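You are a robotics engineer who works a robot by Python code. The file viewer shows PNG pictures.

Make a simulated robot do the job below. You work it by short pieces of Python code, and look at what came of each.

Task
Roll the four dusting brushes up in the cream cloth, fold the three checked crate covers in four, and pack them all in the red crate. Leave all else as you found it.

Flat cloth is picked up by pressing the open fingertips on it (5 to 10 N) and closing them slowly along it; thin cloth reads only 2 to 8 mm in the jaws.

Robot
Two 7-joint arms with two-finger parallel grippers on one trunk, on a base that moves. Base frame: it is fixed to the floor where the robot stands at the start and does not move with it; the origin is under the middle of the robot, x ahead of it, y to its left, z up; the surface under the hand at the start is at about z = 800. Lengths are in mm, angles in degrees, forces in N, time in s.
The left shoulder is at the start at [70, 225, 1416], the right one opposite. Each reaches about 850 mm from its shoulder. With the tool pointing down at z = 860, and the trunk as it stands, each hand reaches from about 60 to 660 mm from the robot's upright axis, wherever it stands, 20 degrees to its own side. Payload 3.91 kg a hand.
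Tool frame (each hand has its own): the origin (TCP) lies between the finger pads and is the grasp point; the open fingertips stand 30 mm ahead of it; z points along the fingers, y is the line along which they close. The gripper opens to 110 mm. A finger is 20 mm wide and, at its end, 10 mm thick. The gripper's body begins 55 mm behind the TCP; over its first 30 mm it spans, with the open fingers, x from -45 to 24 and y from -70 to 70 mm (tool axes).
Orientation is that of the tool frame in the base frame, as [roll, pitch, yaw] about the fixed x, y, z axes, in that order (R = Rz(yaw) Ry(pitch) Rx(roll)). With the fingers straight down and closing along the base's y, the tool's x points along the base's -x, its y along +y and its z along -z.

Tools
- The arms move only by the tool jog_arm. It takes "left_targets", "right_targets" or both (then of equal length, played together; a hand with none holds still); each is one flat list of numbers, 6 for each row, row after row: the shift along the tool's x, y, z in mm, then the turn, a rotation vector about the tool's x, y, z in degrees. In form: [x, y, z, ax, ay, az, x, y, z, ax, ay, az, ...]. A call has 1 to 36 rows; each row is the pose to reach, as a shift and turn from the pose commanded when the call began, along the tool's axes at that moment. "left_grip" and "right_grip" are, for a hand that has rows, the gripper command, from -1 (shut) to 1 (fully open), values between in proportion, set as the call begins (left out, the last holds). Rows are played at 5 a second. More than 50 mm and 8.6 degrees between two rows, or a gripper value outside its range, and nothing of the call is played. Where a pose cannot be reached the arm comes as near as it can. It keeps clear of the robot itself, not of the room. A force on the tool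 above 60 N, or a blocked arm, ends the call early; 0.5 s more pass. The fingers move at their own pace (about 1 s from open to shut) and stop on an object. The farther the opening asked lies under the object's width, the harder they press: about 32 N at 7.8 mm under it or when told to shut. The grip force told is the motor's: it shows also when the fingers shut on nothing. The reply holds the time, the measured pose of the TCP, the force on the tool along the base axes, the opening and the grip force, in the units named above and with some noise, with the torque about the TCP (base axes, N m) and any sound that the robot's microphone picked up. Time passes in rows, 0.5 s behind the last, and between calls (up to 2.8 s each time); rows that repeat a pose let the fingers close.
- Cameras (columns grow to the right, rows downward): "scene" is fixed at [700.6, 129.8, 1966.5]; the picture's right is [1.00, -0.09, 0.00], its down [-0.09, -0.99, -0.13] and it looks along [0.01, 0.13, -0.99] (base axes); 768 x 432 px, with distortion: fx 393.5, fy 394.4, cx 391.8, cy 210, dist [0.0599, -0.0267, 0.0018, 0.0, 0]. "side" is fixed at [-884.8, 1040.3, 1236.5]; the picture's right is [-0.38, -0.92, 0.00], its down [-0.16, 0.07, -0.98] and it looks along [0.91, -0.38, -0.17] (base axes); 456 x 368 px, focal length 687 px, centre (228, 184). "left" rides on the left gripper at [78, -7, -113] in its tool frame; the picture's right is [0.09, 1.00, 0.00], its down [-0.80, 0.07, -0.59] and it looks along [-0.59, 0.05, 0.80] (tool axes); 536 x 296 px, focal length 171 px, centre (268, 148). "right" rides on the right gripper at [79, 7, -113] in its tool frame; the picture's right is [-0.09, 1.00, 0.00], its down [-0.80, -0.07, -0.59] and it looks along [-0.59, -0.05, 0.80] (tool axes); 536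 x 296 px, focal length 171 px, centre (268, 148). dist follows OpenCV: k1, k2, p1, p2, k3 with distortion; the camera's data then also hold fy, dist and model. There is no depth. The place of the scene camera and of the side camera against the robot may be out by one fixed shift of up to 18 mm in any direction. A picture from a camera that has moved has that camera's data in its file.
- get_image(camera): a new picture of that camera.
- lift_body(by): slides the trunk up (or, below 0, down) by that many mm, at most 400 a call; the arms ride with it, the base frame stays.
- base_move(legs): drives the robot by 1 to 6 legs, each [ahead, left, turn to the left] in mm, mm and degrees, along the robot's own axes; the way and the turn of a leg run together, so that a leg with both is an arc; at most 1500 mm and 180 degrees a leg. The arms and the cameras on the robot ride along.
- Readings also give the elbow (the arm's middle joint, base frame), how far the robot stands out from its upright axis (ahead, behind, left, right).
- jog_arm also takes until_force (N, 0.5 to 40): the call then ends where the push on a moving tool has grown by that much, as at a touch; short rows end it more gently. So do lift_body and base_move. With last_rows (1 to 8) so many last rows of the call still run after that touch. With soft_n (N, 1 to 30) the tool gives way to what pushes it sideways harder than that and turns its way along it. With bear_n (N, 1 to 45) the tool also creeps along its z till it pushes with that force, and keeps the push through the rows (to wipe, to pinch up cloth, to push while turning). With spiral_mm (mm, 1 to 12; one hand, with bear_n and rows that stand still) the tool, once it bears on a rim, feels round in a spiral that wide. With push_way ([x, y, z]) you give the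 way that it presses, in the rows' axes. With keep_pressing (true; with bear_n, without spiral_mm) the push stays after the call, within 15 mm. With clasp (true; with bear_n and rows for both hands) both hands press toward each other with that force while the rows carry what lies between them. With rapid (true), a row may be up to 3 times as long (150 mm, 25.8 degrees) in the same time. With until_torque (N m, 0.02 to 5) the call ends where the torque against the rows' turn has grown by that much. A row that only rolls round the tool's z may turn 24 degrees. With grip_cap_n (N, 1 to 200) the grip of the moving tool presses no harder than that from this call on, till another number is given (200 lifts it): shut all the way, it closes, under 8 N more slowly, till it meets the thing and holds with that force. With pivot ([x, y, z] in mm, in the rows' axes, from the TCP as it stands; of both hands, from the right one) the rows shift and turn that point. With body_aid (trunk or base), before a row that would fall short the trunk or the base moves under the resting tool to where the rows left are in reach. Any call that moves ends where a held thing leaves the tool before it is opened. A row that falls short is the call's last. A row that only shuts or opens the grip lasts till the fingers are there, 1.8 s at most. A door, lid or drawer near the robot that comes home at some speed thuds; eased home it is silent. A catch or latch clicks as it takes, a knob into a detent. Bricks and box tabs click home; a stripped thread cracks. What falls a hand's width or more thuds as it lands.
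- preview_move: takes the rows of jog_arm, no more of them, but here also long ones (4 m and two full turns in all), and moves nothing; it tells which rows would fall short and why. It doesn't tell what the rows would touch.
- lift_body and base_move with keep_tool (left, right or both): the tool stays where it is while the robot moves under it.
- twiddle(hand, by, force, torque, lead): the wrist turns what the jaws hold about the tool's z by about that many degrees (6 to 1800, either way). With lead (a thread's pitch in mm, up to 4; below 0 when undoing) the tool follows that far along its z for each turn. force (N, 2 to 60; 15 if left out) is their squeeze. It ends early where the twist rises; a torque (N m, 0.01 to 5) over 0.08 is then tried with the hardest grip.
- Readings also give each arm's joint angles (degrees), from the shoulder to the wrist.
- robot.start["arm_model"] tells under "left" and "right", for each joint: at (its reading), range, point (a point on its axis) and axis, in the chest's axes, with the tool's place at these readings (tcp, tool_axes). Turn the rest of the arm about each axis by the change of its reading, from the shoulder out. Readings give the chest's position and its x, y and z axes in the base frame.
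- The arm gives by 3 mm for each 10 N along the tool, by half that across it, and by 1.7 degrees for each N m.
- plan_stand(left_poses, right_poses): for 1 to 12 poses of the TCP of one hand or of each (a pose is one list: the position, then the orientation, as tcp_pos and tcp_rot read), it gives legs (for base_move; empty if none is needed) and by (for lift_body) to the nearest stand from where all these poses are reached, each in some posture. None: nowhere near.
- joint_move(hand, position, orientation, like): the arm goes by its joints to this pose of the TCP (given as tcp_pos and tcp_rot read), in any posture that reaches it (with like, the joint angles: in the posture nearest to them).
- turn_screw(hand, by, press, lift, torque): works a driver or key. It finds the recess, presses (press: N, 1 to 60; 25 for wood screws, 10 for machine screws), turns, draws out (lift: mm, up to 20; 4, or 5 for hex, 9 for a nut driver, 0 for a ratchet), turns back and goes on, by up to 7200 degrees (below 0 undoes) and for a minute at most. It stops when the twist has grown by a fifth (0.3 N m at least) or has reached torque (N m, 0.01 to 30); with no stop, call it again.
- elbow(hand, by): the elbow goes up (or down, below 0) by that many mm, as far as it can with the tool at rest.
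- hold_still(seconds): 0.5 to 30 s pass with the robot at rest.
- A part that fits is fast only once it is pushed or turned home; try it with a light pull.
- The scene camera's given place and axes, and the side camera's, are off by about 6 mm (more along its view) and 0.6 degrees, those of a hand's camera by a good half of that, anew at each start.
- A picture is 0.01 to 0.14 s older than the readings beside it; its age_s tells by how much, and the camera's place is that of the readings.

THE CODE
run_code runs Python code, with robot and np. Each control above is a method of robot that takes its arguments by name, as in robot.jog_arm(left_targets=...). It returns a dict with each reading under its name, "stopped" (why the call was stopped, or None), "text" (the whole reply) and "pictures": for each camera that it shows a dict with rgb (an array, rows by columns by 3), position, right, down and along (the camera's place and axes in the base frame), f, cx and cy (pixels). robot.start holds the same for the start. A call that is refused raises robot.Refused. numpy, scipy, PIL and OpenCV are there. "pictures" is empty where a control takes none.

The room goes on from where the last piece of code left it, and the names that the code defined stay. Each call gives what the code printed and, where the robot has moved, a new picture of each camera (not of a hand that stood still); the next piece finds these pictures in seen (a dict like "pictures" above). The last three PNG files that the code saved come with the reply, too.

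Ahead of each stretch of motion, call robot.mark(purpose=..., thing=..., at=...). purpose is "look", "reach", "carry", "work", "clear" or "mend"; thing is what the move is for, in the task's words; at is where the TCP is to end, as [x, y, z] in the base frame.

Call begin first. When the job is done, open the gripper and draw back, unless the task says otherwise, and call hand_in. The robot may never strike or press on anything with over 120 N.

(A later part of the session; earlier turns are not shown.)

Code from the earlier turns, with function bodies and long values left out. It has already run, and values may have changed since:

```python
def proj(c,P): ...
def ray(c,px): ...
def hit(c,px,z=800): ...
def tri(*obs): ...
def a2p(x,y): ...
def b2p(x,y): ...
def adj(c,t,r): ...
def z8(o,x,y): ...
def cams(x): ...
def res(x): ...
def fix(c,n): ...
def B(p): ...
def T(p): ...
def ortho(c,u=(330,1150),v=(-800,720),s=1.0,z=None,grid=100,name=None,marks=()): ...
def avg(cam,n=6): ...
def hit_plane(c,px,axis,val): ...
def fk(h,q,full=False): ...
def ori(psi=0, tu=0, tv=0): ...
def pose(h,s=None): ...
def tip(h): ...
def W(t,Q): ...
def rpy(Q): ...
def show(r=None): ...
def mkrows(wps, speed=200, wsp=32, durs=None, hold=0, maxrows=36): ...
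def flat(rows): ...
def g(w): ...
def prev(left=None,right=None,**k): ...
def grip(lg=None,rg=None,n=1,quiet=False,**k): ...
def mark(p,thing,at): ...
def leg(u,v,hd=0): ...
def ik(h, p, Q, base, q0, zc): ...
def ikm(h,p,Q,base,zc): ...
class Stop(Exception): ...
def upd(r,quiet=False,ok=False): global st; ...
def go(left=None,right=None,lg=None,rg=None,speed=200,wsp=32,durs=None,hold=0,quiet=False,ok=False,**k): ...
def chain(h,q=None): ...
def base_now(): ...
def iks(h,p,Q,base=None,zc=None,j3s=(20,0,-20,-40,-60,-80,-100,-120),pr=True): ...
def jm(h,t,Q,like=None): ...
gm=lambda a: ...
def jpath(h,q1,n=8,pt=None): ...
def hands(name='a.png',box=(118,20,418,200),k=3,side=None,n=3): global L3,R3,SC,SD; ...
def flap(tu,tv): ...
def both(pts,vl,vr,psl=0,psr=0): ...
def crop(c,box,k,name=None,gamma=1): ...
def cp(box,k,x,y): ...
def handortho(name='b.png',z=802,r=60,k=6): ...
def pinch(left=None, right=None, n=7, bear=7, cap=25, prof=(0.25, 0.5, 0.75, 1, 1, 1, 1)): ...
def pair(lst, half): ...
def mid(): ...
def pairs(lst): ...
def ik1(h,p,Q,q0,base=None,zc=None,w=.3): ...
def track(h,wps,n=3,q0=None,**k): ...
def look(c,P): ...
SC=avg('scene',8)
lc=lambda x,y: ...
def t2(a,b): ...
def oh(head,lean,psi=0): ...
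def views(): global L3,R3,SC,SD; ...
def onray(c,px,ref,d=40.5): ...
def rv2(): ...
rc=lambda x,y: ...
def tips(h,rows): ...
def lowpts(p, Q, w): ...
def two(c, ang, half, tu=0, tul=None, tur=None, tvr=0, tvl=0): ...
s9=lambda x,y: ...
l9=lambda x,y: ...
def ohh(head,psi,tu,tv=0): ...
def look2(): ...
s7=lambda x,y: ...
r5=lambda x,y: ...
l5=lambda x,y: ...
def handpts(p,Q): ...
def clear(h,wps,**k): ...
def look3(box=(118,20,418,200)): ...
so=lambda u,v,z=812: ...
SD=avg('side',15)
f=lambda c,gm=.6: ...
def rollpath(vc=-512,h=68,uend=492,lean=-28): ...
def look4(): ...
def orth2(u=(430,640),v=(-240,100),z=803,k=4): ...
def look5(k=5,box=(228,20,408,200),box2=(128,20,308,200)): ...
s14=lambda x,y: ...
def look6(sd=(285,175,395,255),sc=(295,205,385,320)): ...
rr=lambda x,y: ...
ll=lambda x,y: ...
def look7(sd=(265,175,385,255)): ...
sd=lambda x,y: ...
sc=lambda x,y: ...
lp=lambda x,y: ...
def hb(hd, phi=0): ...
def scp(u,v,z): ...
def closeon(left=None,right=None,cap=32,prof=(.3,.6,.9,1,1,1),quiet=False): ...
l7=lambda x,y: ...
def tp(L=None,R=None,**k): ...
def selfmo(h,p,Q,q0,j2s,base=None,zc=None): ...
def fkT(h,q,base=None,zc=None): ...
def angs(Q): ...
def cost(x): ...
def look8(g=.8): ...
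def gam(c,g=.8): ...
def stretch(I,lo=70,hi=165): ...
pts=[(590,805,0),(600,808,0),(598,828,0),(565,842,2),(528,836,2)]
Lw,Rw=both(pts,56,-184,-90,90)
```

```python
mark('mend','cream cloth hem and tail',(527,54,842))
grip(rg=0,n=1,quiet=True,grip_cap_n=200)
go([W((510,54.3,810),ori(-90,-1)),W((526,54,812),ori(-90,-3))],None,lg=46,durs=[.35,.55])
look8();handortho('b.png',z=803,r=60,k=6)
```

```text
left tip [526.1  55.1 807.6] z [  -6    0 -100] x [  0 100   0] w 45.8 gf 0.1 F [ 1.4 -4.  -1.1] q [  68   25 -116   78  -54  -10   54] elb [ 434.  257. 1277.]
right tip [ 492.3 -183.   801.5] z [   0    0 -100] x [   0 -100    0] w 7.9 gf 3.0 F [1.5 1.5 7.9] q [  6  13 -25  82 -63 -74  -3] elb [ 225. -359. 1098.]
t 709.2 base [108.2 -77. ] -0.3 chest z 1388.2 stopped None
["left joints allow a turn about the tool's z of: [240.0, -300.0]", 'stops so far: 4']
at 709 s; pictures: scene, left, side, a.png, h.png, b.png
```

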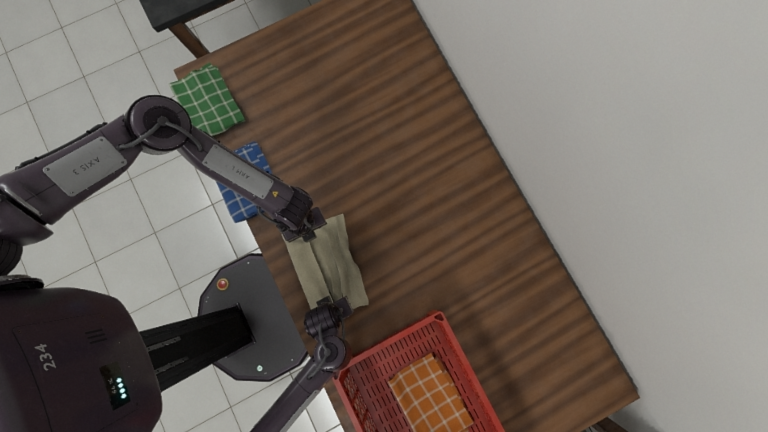

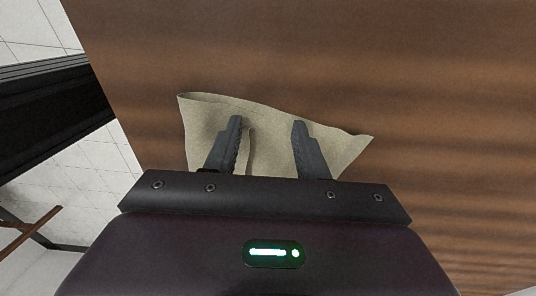

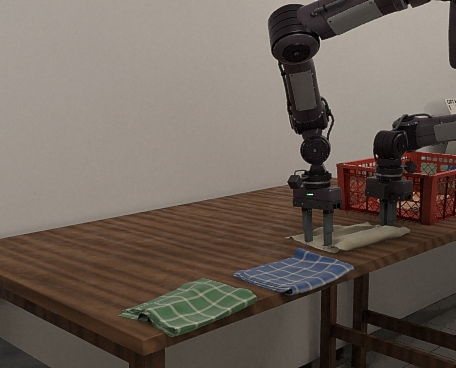

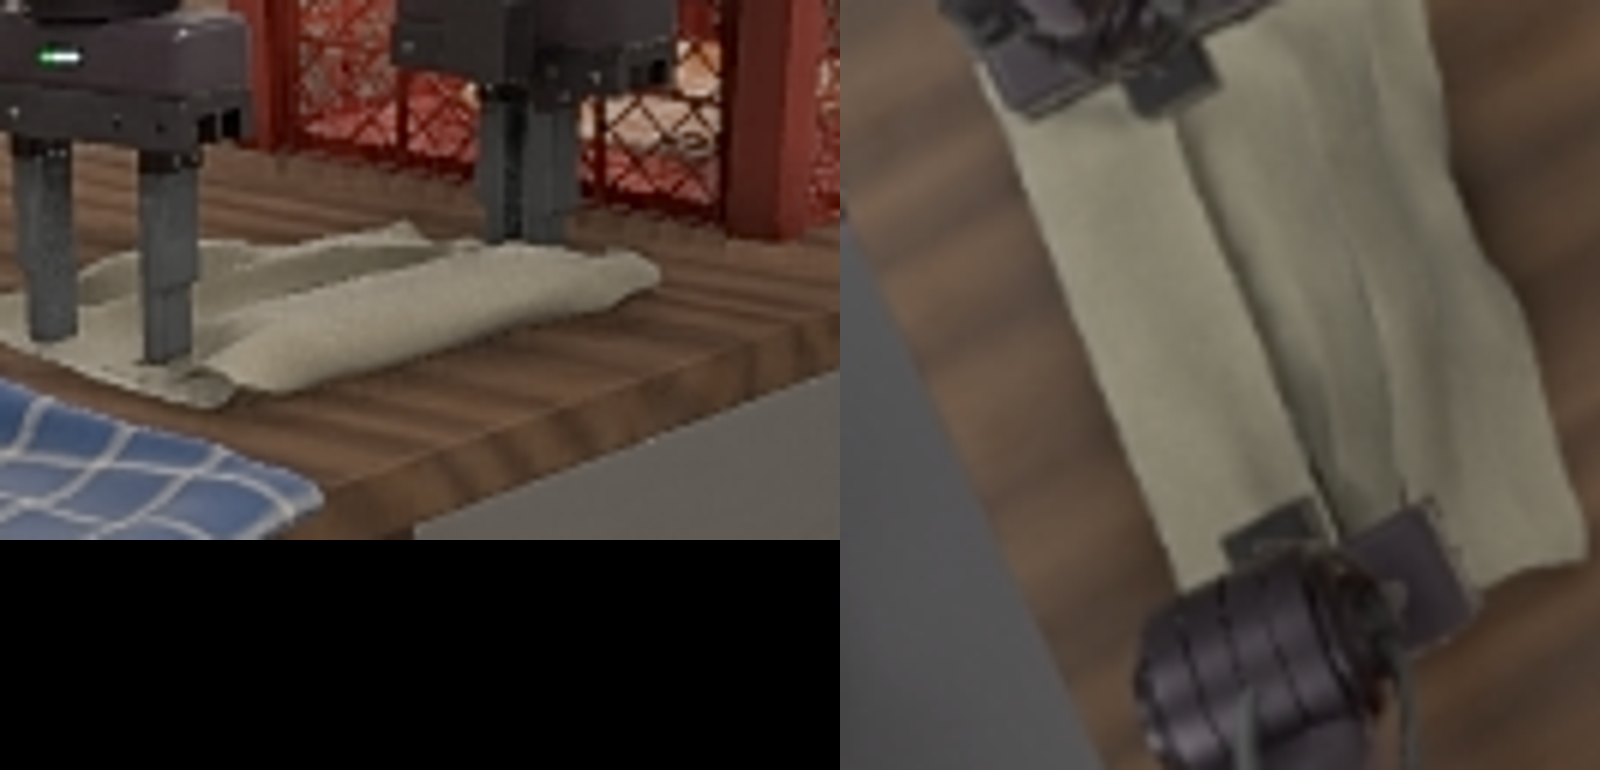

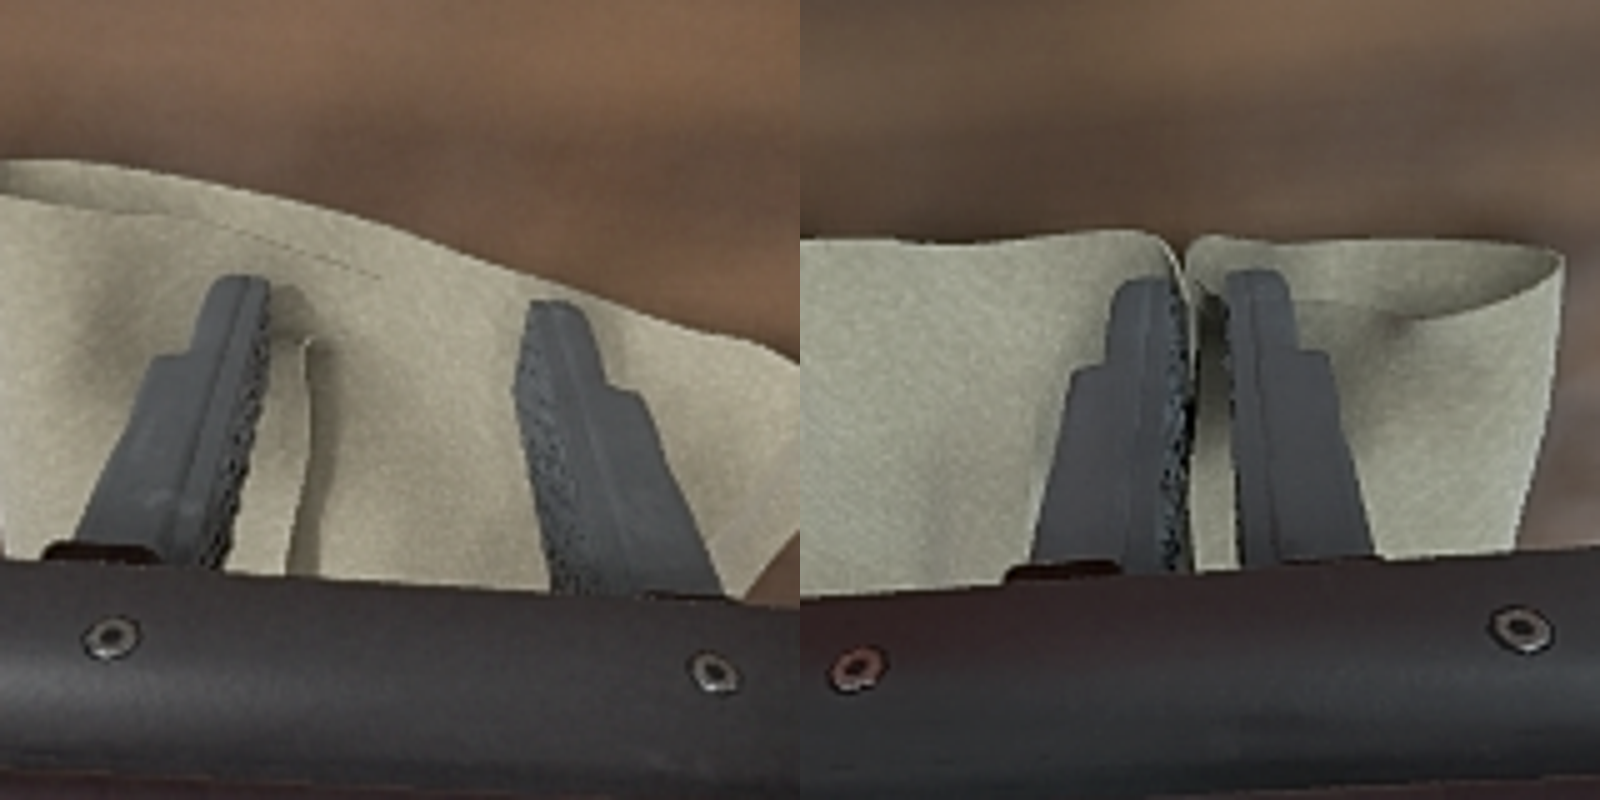

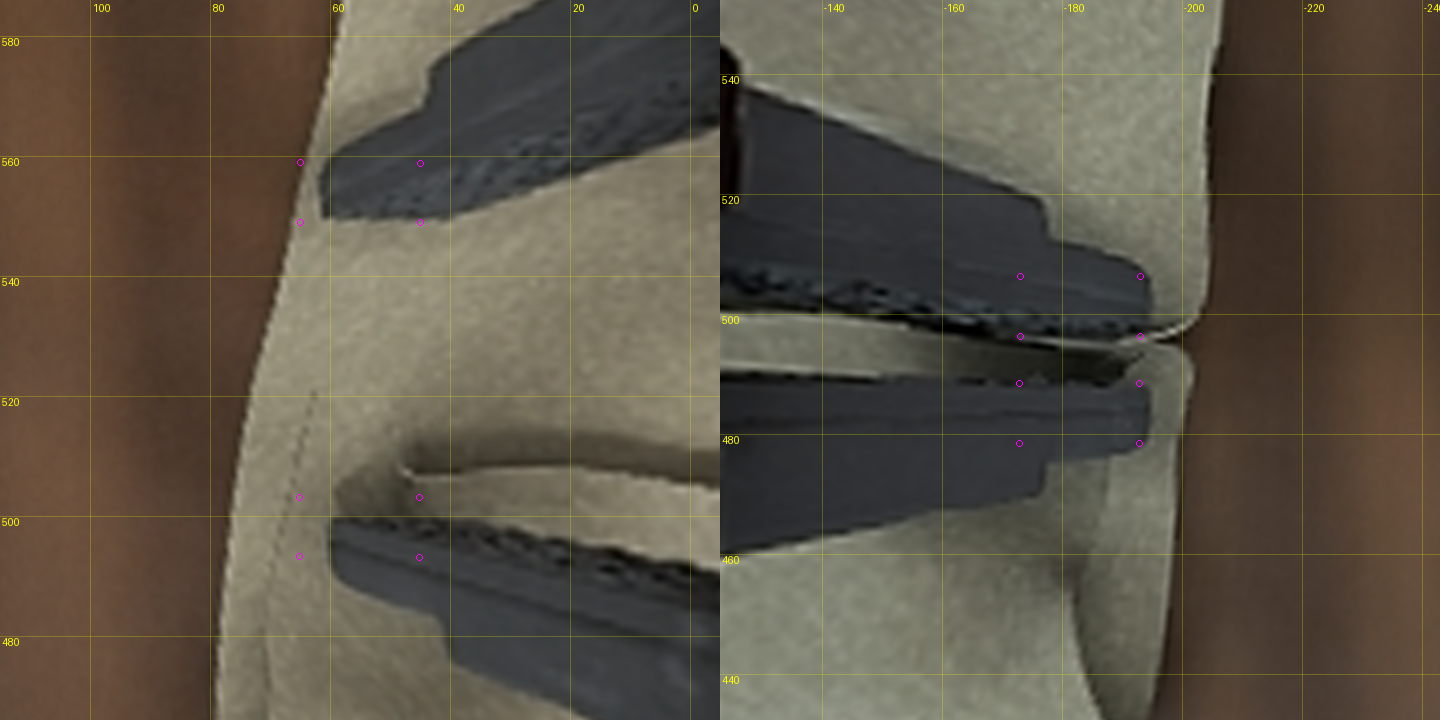

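```python
go([W((525,53.5,800.3),ori(-90,-3))],[pose('right')],rg=13,durs=[.55],quiet=True)
mark('work','gather the brushes in the cream cloth',(507,54,830))
pinch(left=(-17,0),right=(0,0),bear=8,cap=200,prof=(.25,.5,.75,1,1,1))
look8();handortho('b.png',z=803,r=60,k=6)
```

```text
left tip [508.9  52.2 802.4] z [  -5    0 -100] x [ -1 100   0] w 1.8 gf 21.9 F [ 4.6 -2.4  8. ] q [  67   26 -116   81  -53  -13   56] elb [ 429.  261. 1272.]
right tip [ 492.3 -182.8  801.5] z [  -1    0 -100] x [   0 -100    0] w 2.0 gf 32.0 F [-0.4  0.1  8.3] q [  7  12 -25  82 -64 -75  -3] elb [ 226. -356. 1097.]
t 712.0 base [108.2 -77. ] -0.3 chest z 1388.3 stopped None
["left joints allow a turn about the tool's z of: [240.0, -300.0]", "right joints allow a turn about the tool's z of: [240.0, -250.0]", 'stops so far: 4']
at 712 s; pictures: scene, right, left, side, a.png, h.png, b.png
```

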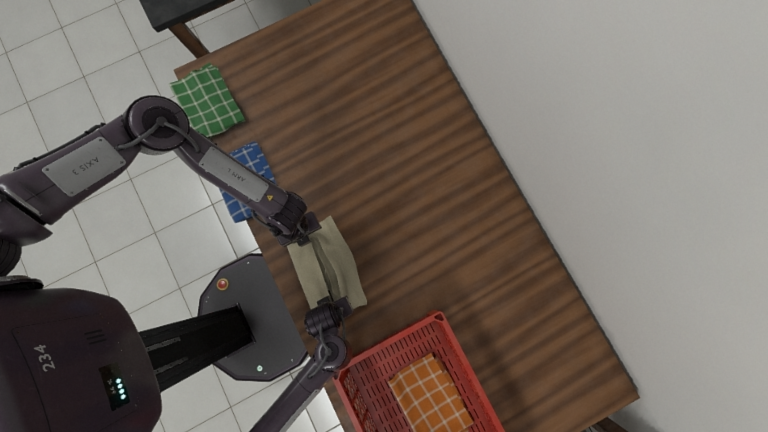

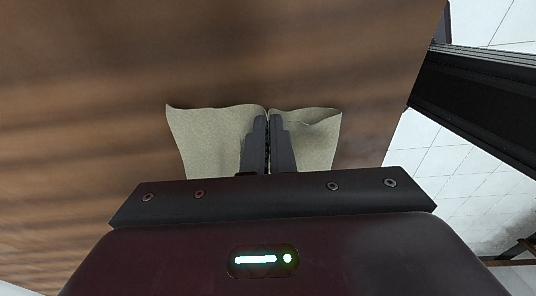

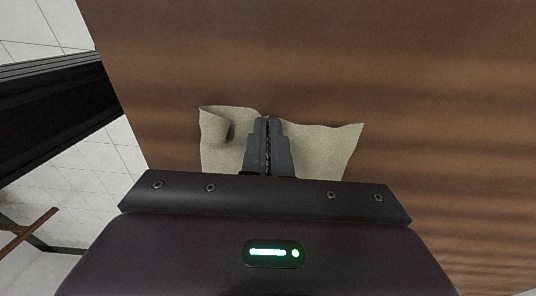

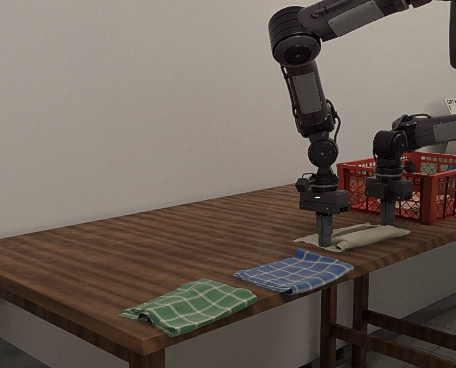

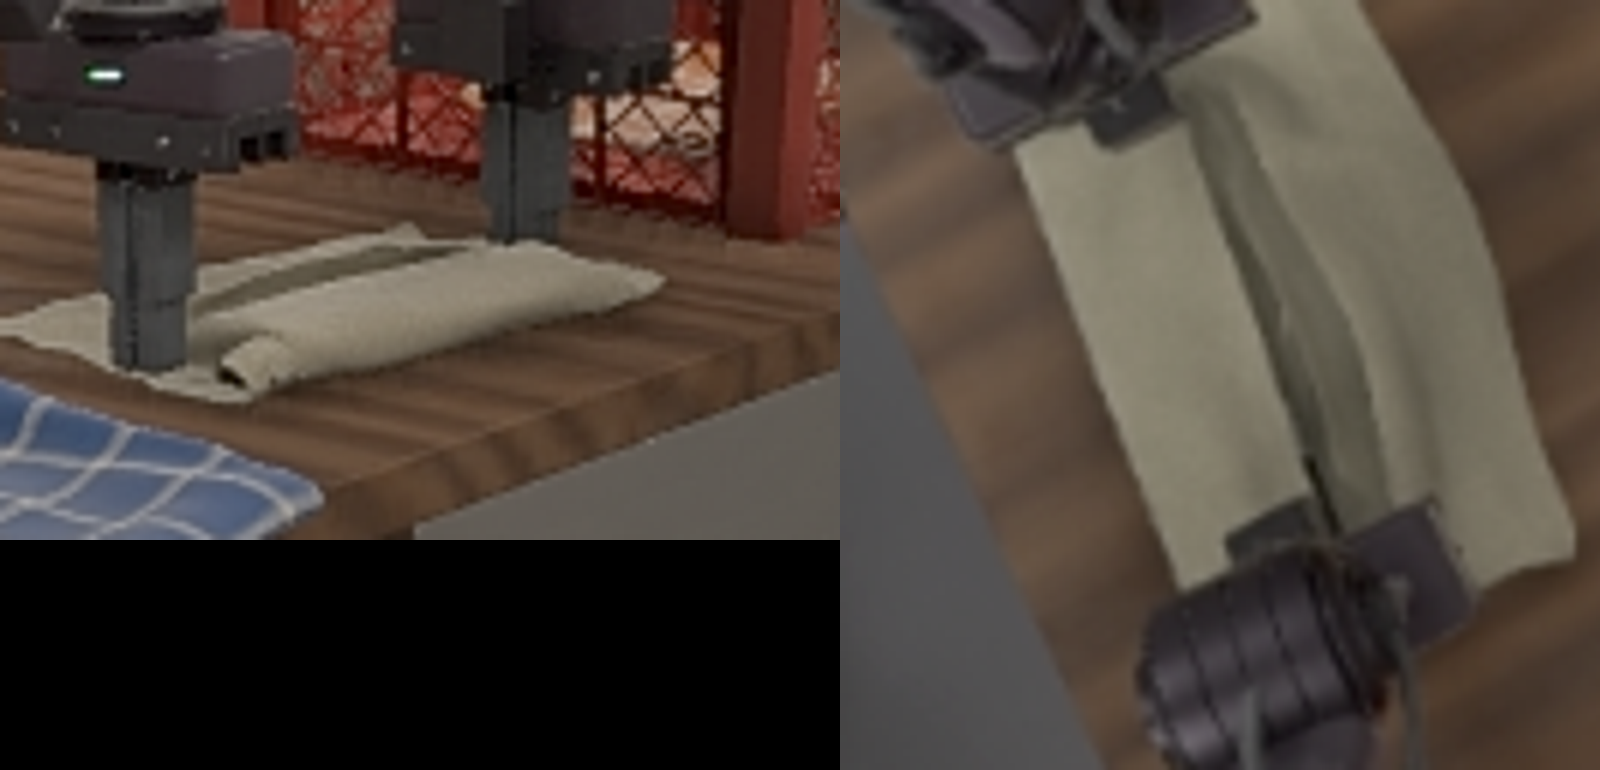

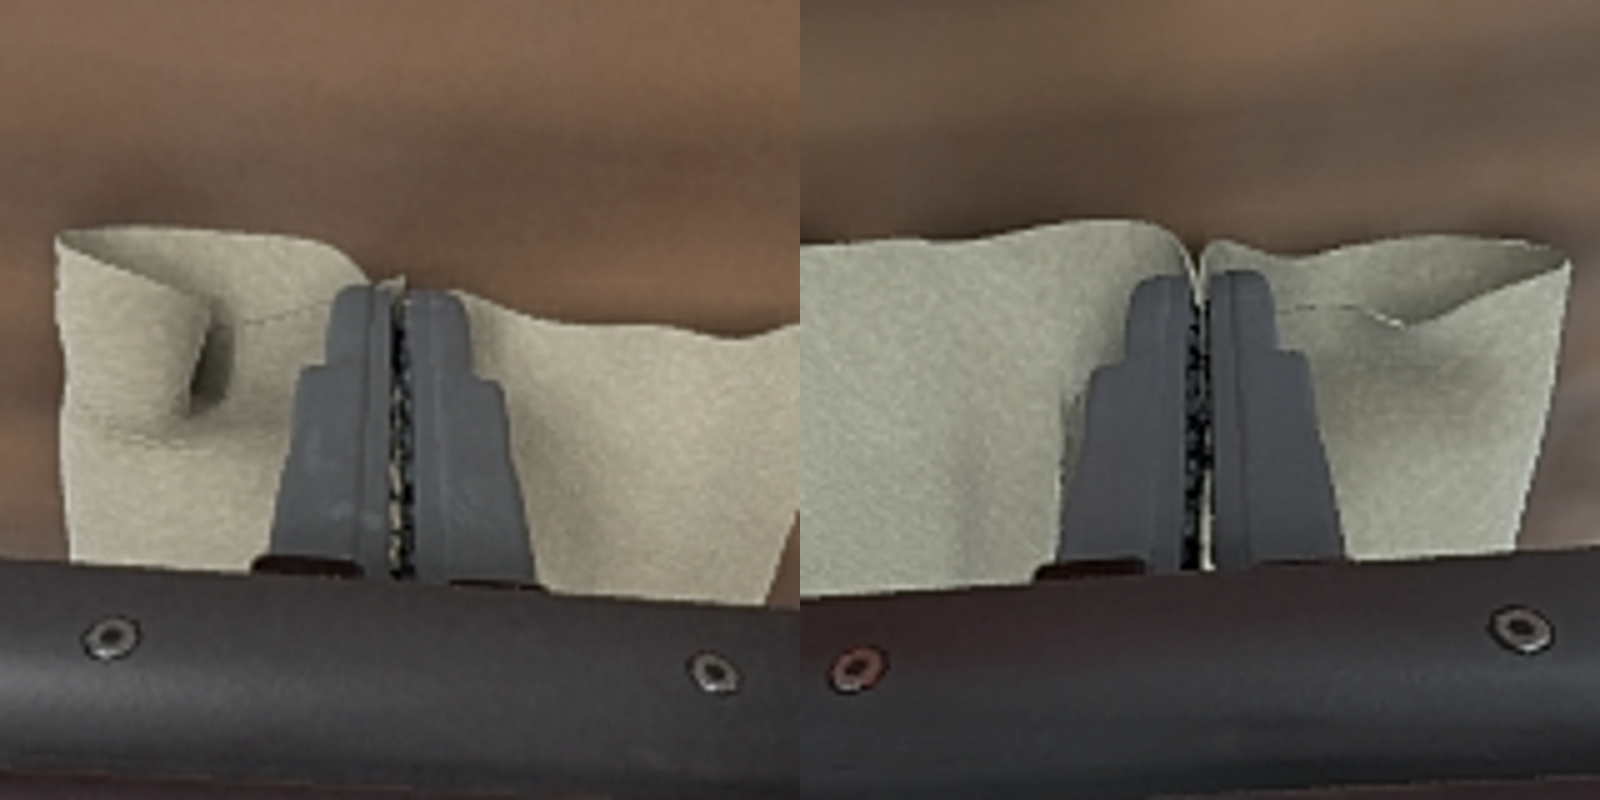

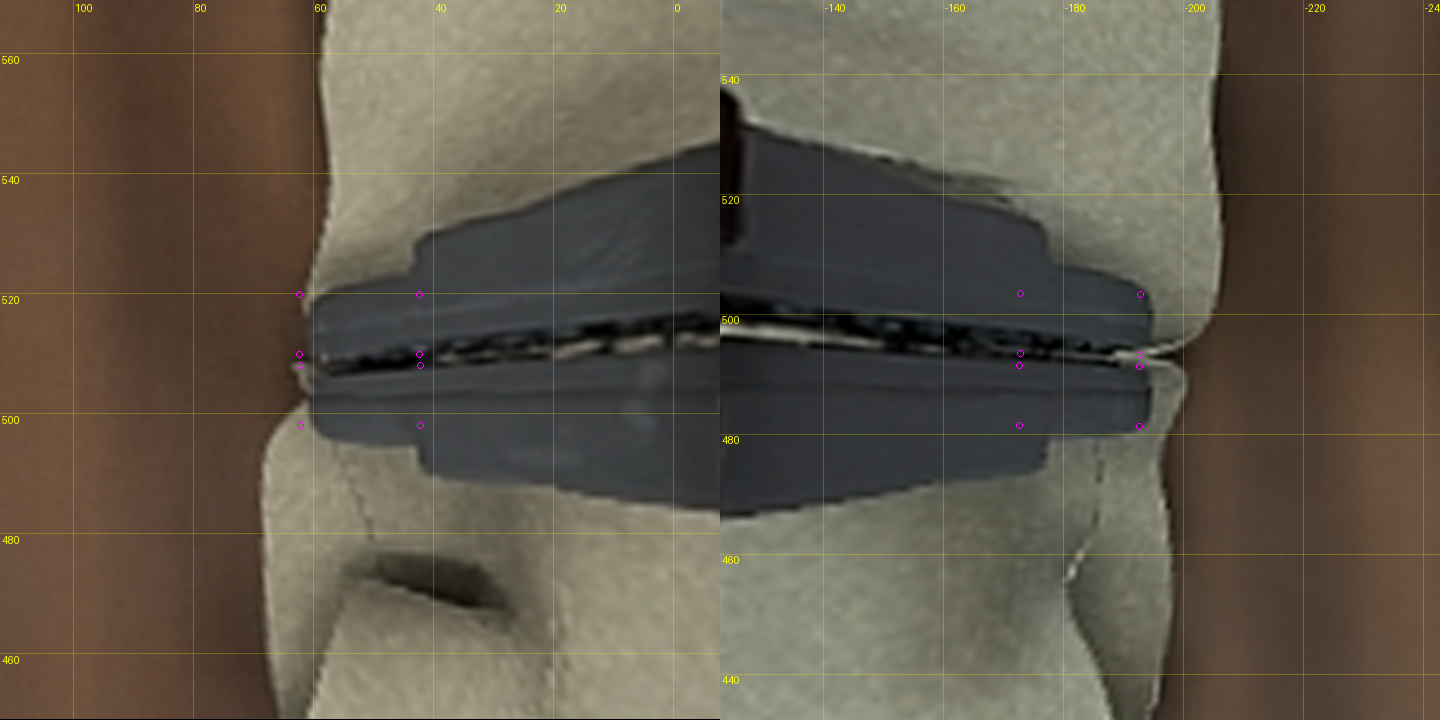

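```python
go([W((506,51.5,816),ori(-90,-3)),W((502,50.5,836),ori(-90,0))],[W((491,-182.5,816),ori(90,2)),W((489,-181.5,836),ori(90,5))],durs=[.5,.6])
look8();crop(SD,(300,195,420,265),10,'c.png',.7)
```

```text
left tip [501.2  51.6 832.5] z [  -1    1 -100] x [  0 100   1] w 1.5 gf 21.3 F [ 1.8 -1.7 -0.1] q [  70   29 -115   90  -56  -18   60] elb [ 428.  279. 1287.]
right tip [ 488.9 -182.2  833.1] z [   9    0 -100] x [   0 -100    0] w 2.0 gf 31.8 F [ 1.3  0.6 -2.1] q [  2  15 -26  93 -63 -76   0] elb [ 205. -373. 1098.]
t 713.6 base [108.1 -77. ] -0.3 chest z 1388.2 stopped None
["left joints allow a turn about the tool's z of: [250.0, -130.0]", "right joints allow a turn about the tool's z of: [270.0, -250.0]", 'stops so far: 4']
at 714 s; pictures: scene, right, left, side, a.png, h.png, c.png
```

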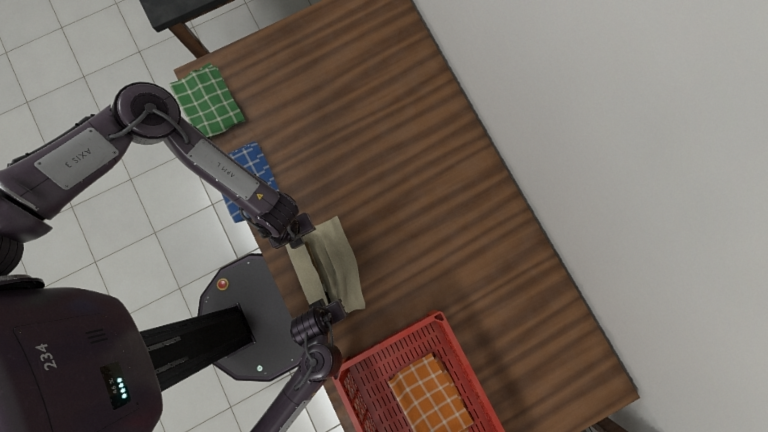

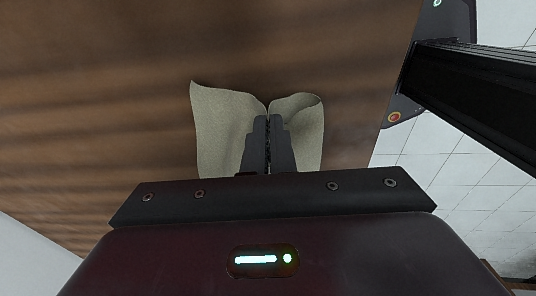

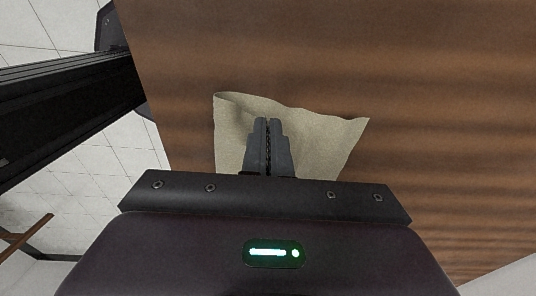

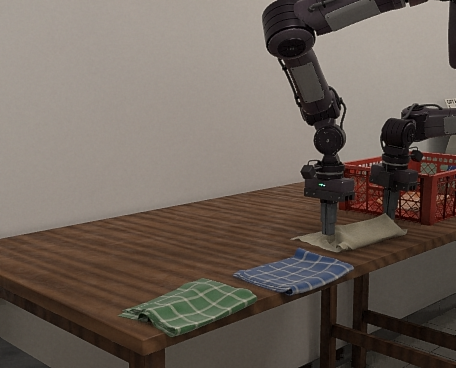

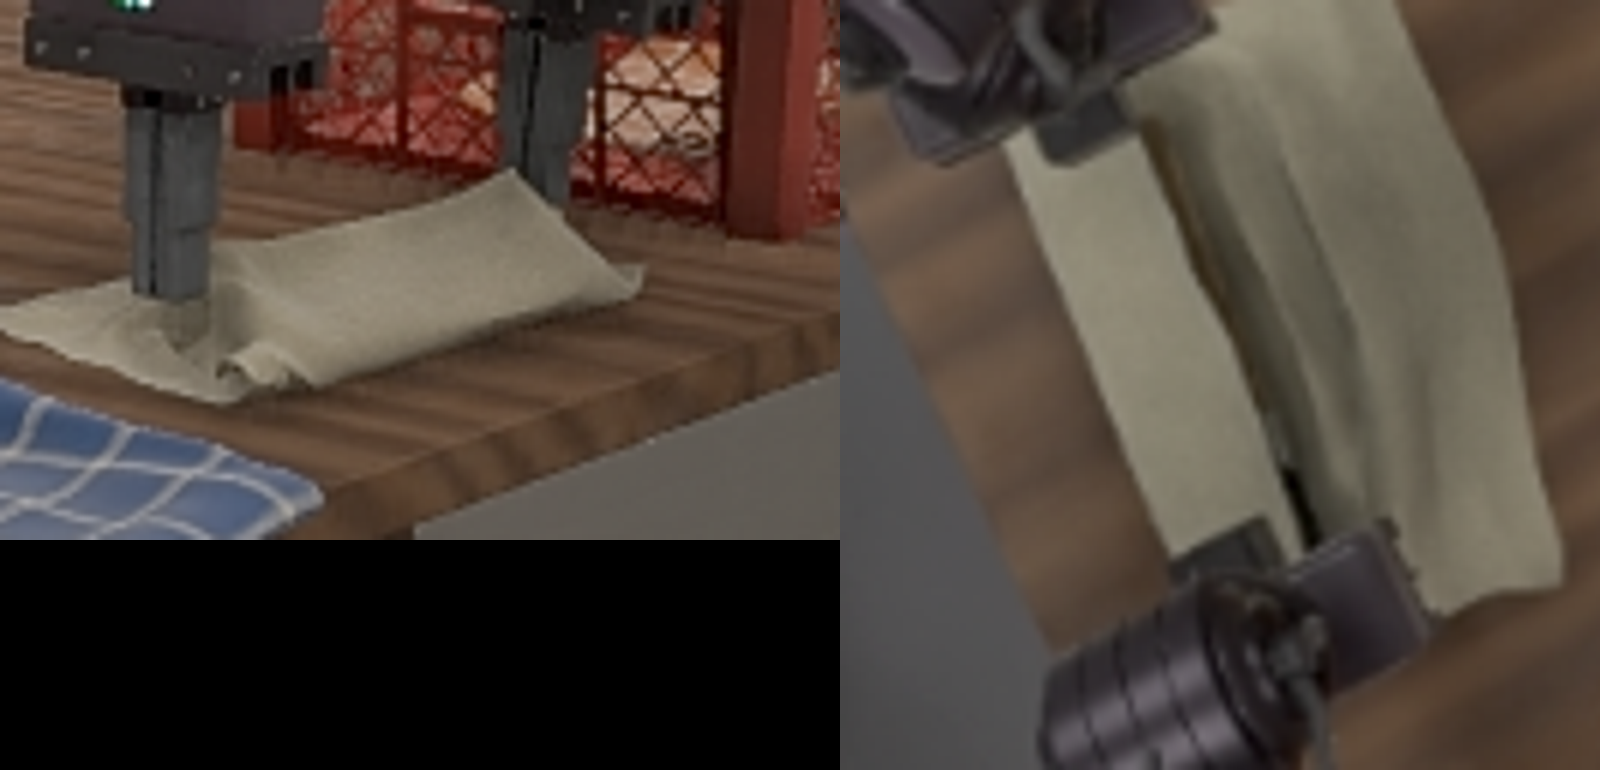

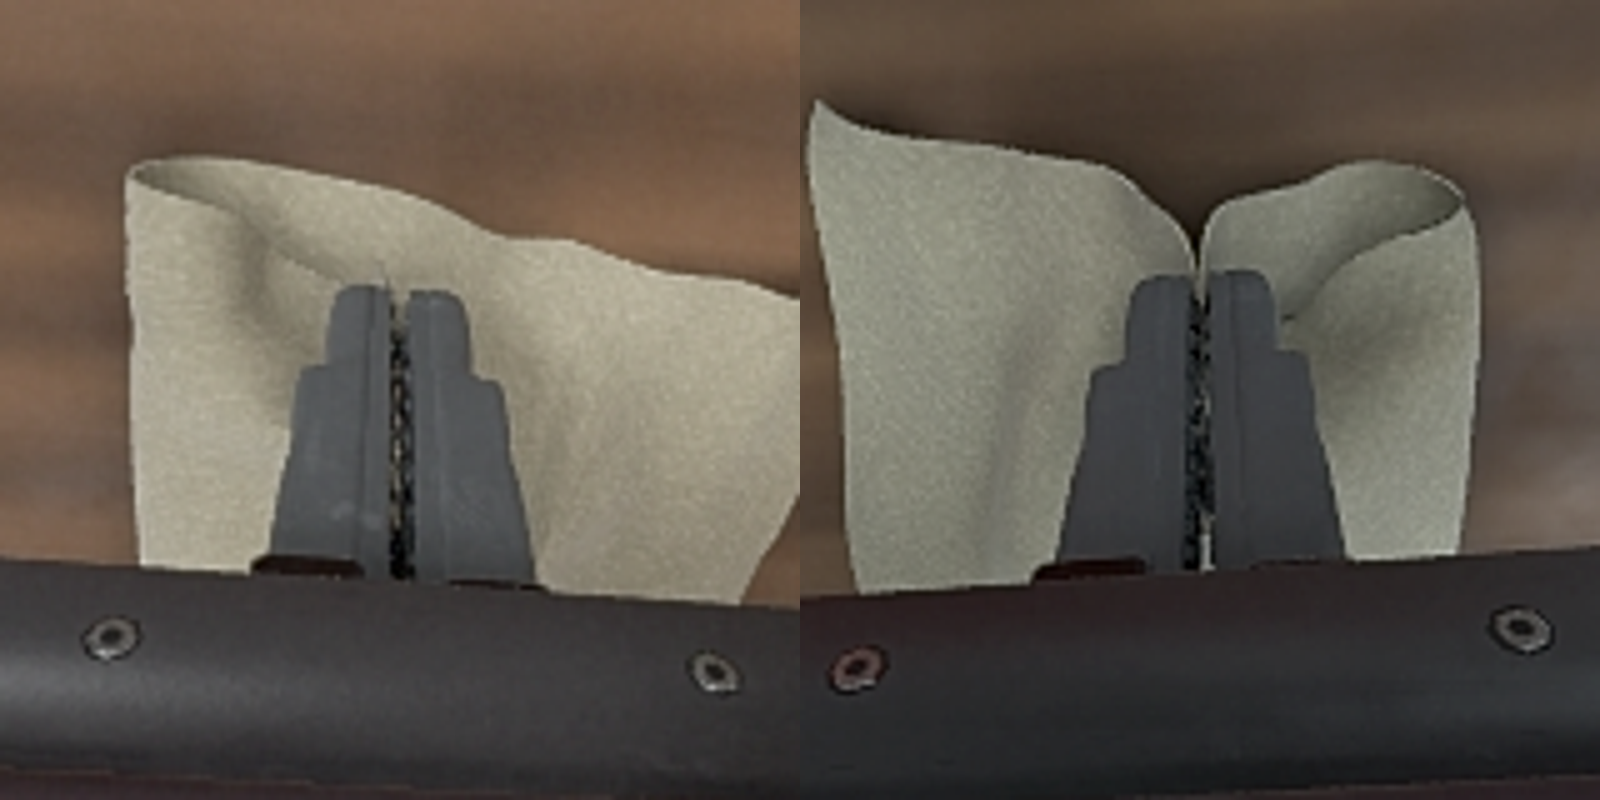

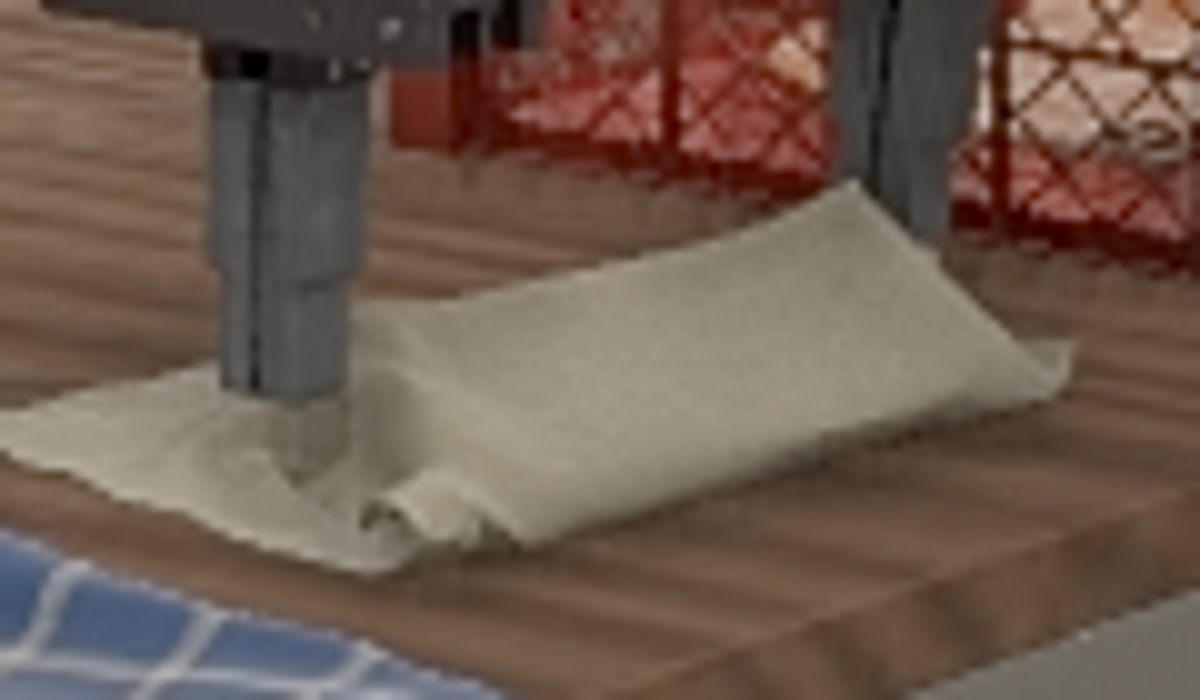

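```python
mark('mend','cream cloth hem and tail',(528,52,836))
go([W((505,52,812),ori(-90,-1))],None,durs=[.5],quiet=True)
go([W((508,52,809),ori(-90,-1)),W((527,52,810),ori(-90,-1))],None,lg=46,durs=[.35,.45])
look8();handortho('b.png',z=803,r=60,k=6)
```

```text
left tip [526.8  52.2 809.9] z [  -2    0 -100] x [  0 100   0] w 46.0 gf 0.0 F [ 0.1 -2.4  0.9] q [  68   26 -114   80  -54  -14   55] elb [ 431.  261. 1275.]
right tip [ 489.3 -182.2  832.9] z [   9    0 -100] x [   0 -100    0] w 2.0 gf 31.8 F [ 1.5  0.7 -2. ] q [  2  15 -26  93 -63 -76   0] elb [ 205. -373. 1098.]
t 716.1 base [108.2 -77. ] -0.3 chest z 1388.2 stopped None
["left joints allow a turn about the tool's z of: [240.0, -300.0]", 'stops so far: 4']
at 716 s; pictures: scene, left, side, a.png, h.png, b.png
```

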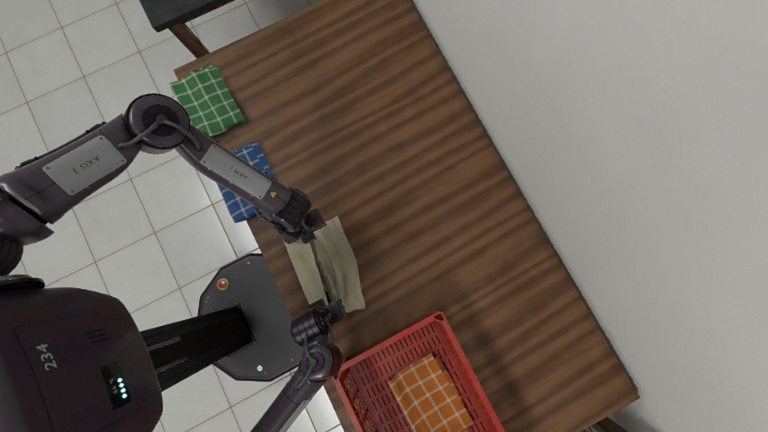

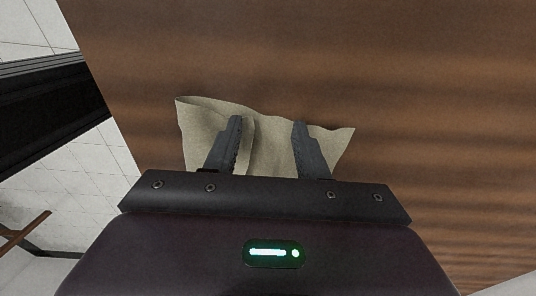

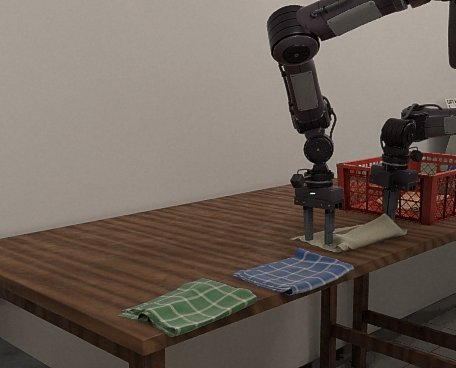

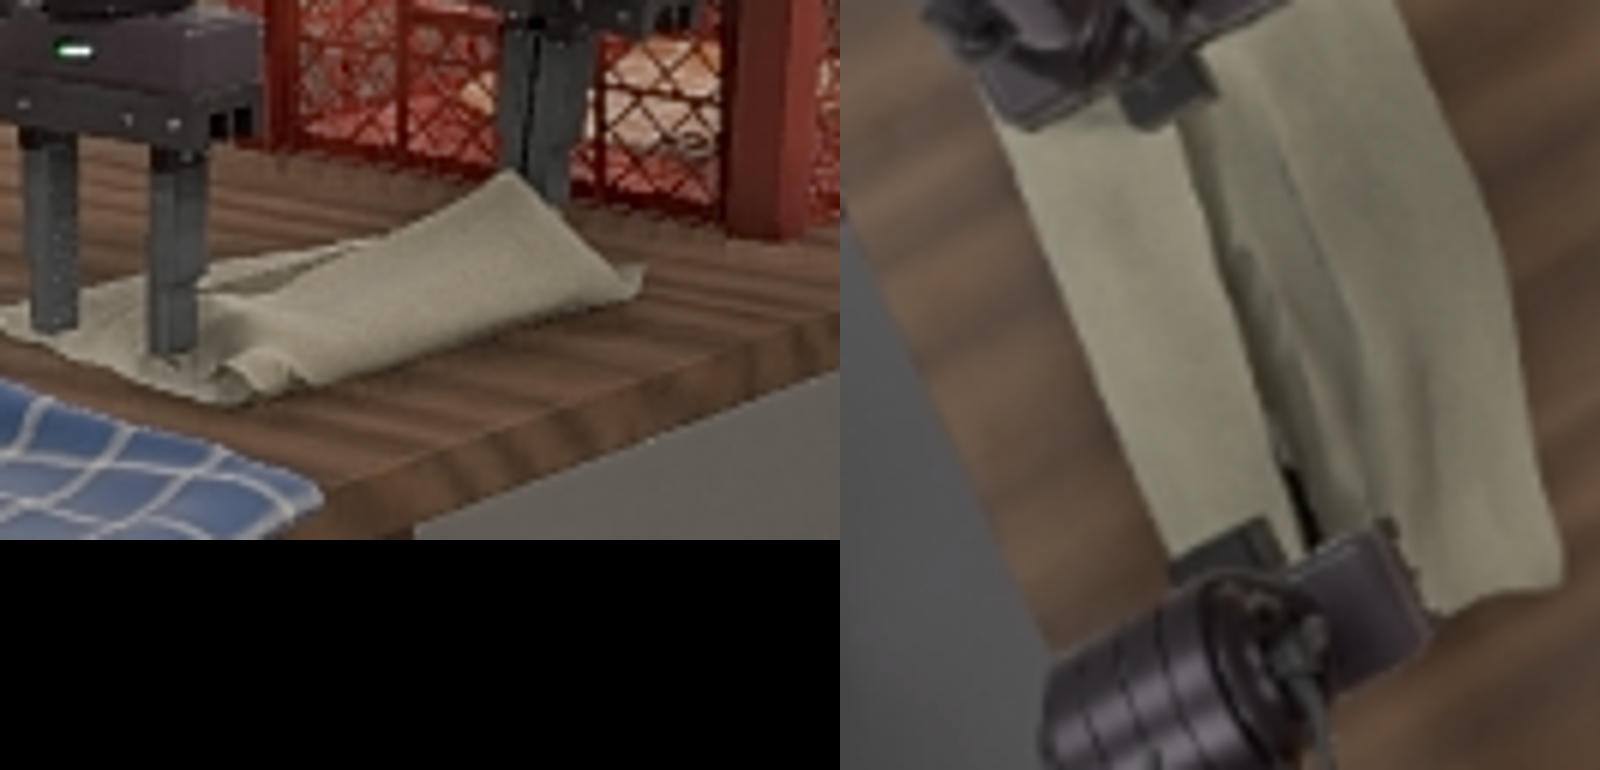

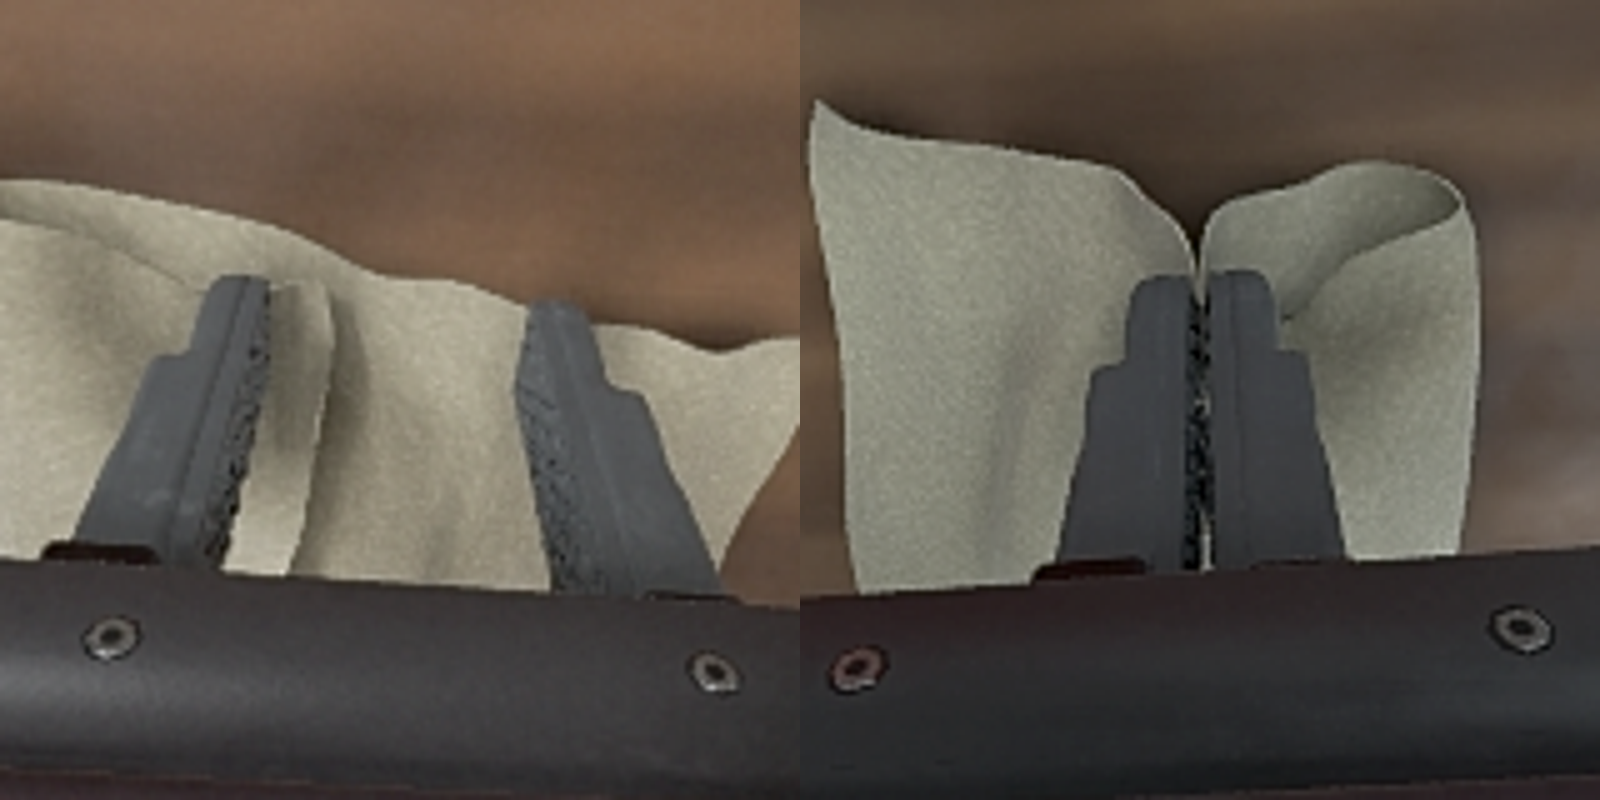

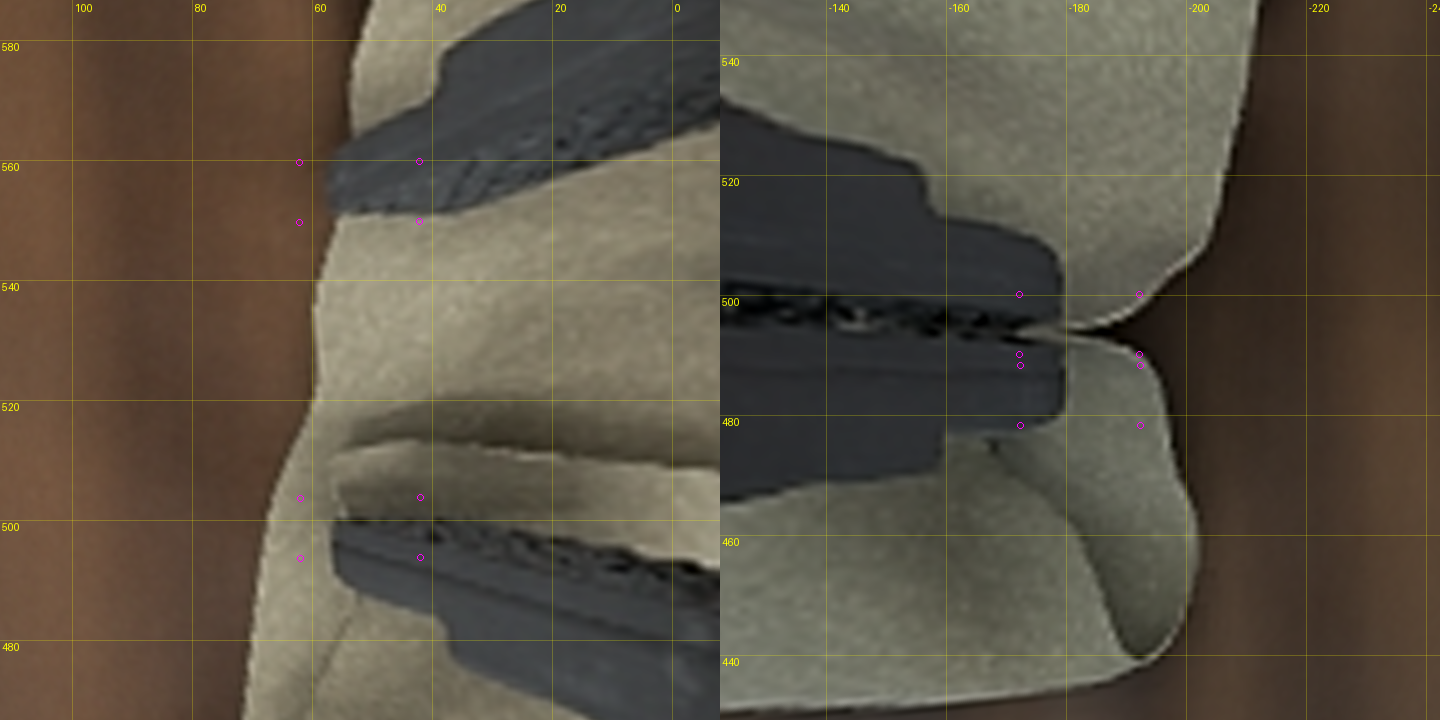

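```python
go([W((523.5,50.5,807),ori(-90,-.8)),W((523,50,799.6),ori(-90,-.8))],None,lg=40,durs=[.45,.4],quiet=True)
mark('work','gather the brushes in the cream cloth',(508,50,830))
pinch(left=(-14,0),bear=11,cap=200,prof=(.25,.5,.75,1,1,1))
look8();handortho('b.png',z=803,r=60,k=6)
```

```text
left tip [511.   48.4 802.9] z [  -1   -1 -100] x [  0 100  -1] w 6.2 gf 14.6 F [ 2.9 -2.5 12.4] q [  66   27 -114   83  -52  -16   55] elb [ 426.  266. 1269.]
right tip [ 488.4 -181.7  833.5] z [   9    0 -100] x [   0 -100    0] w 2.0 gf 32.5 F [ 1.6 -0.1 -2.4] q [  2  15 -26  93 -63 -76   0] elb [ 205. -372. 1098.]
t 719.3 base [108.2 -77. ] -0.3 chest z 1388.3 stopped None
["left joints allow a turn about the tool's z of: [240.0, -290.0]", 'stops so far: 4']
at 719 s; pictures: scene, left, side, a.png, h.png, b.png
```

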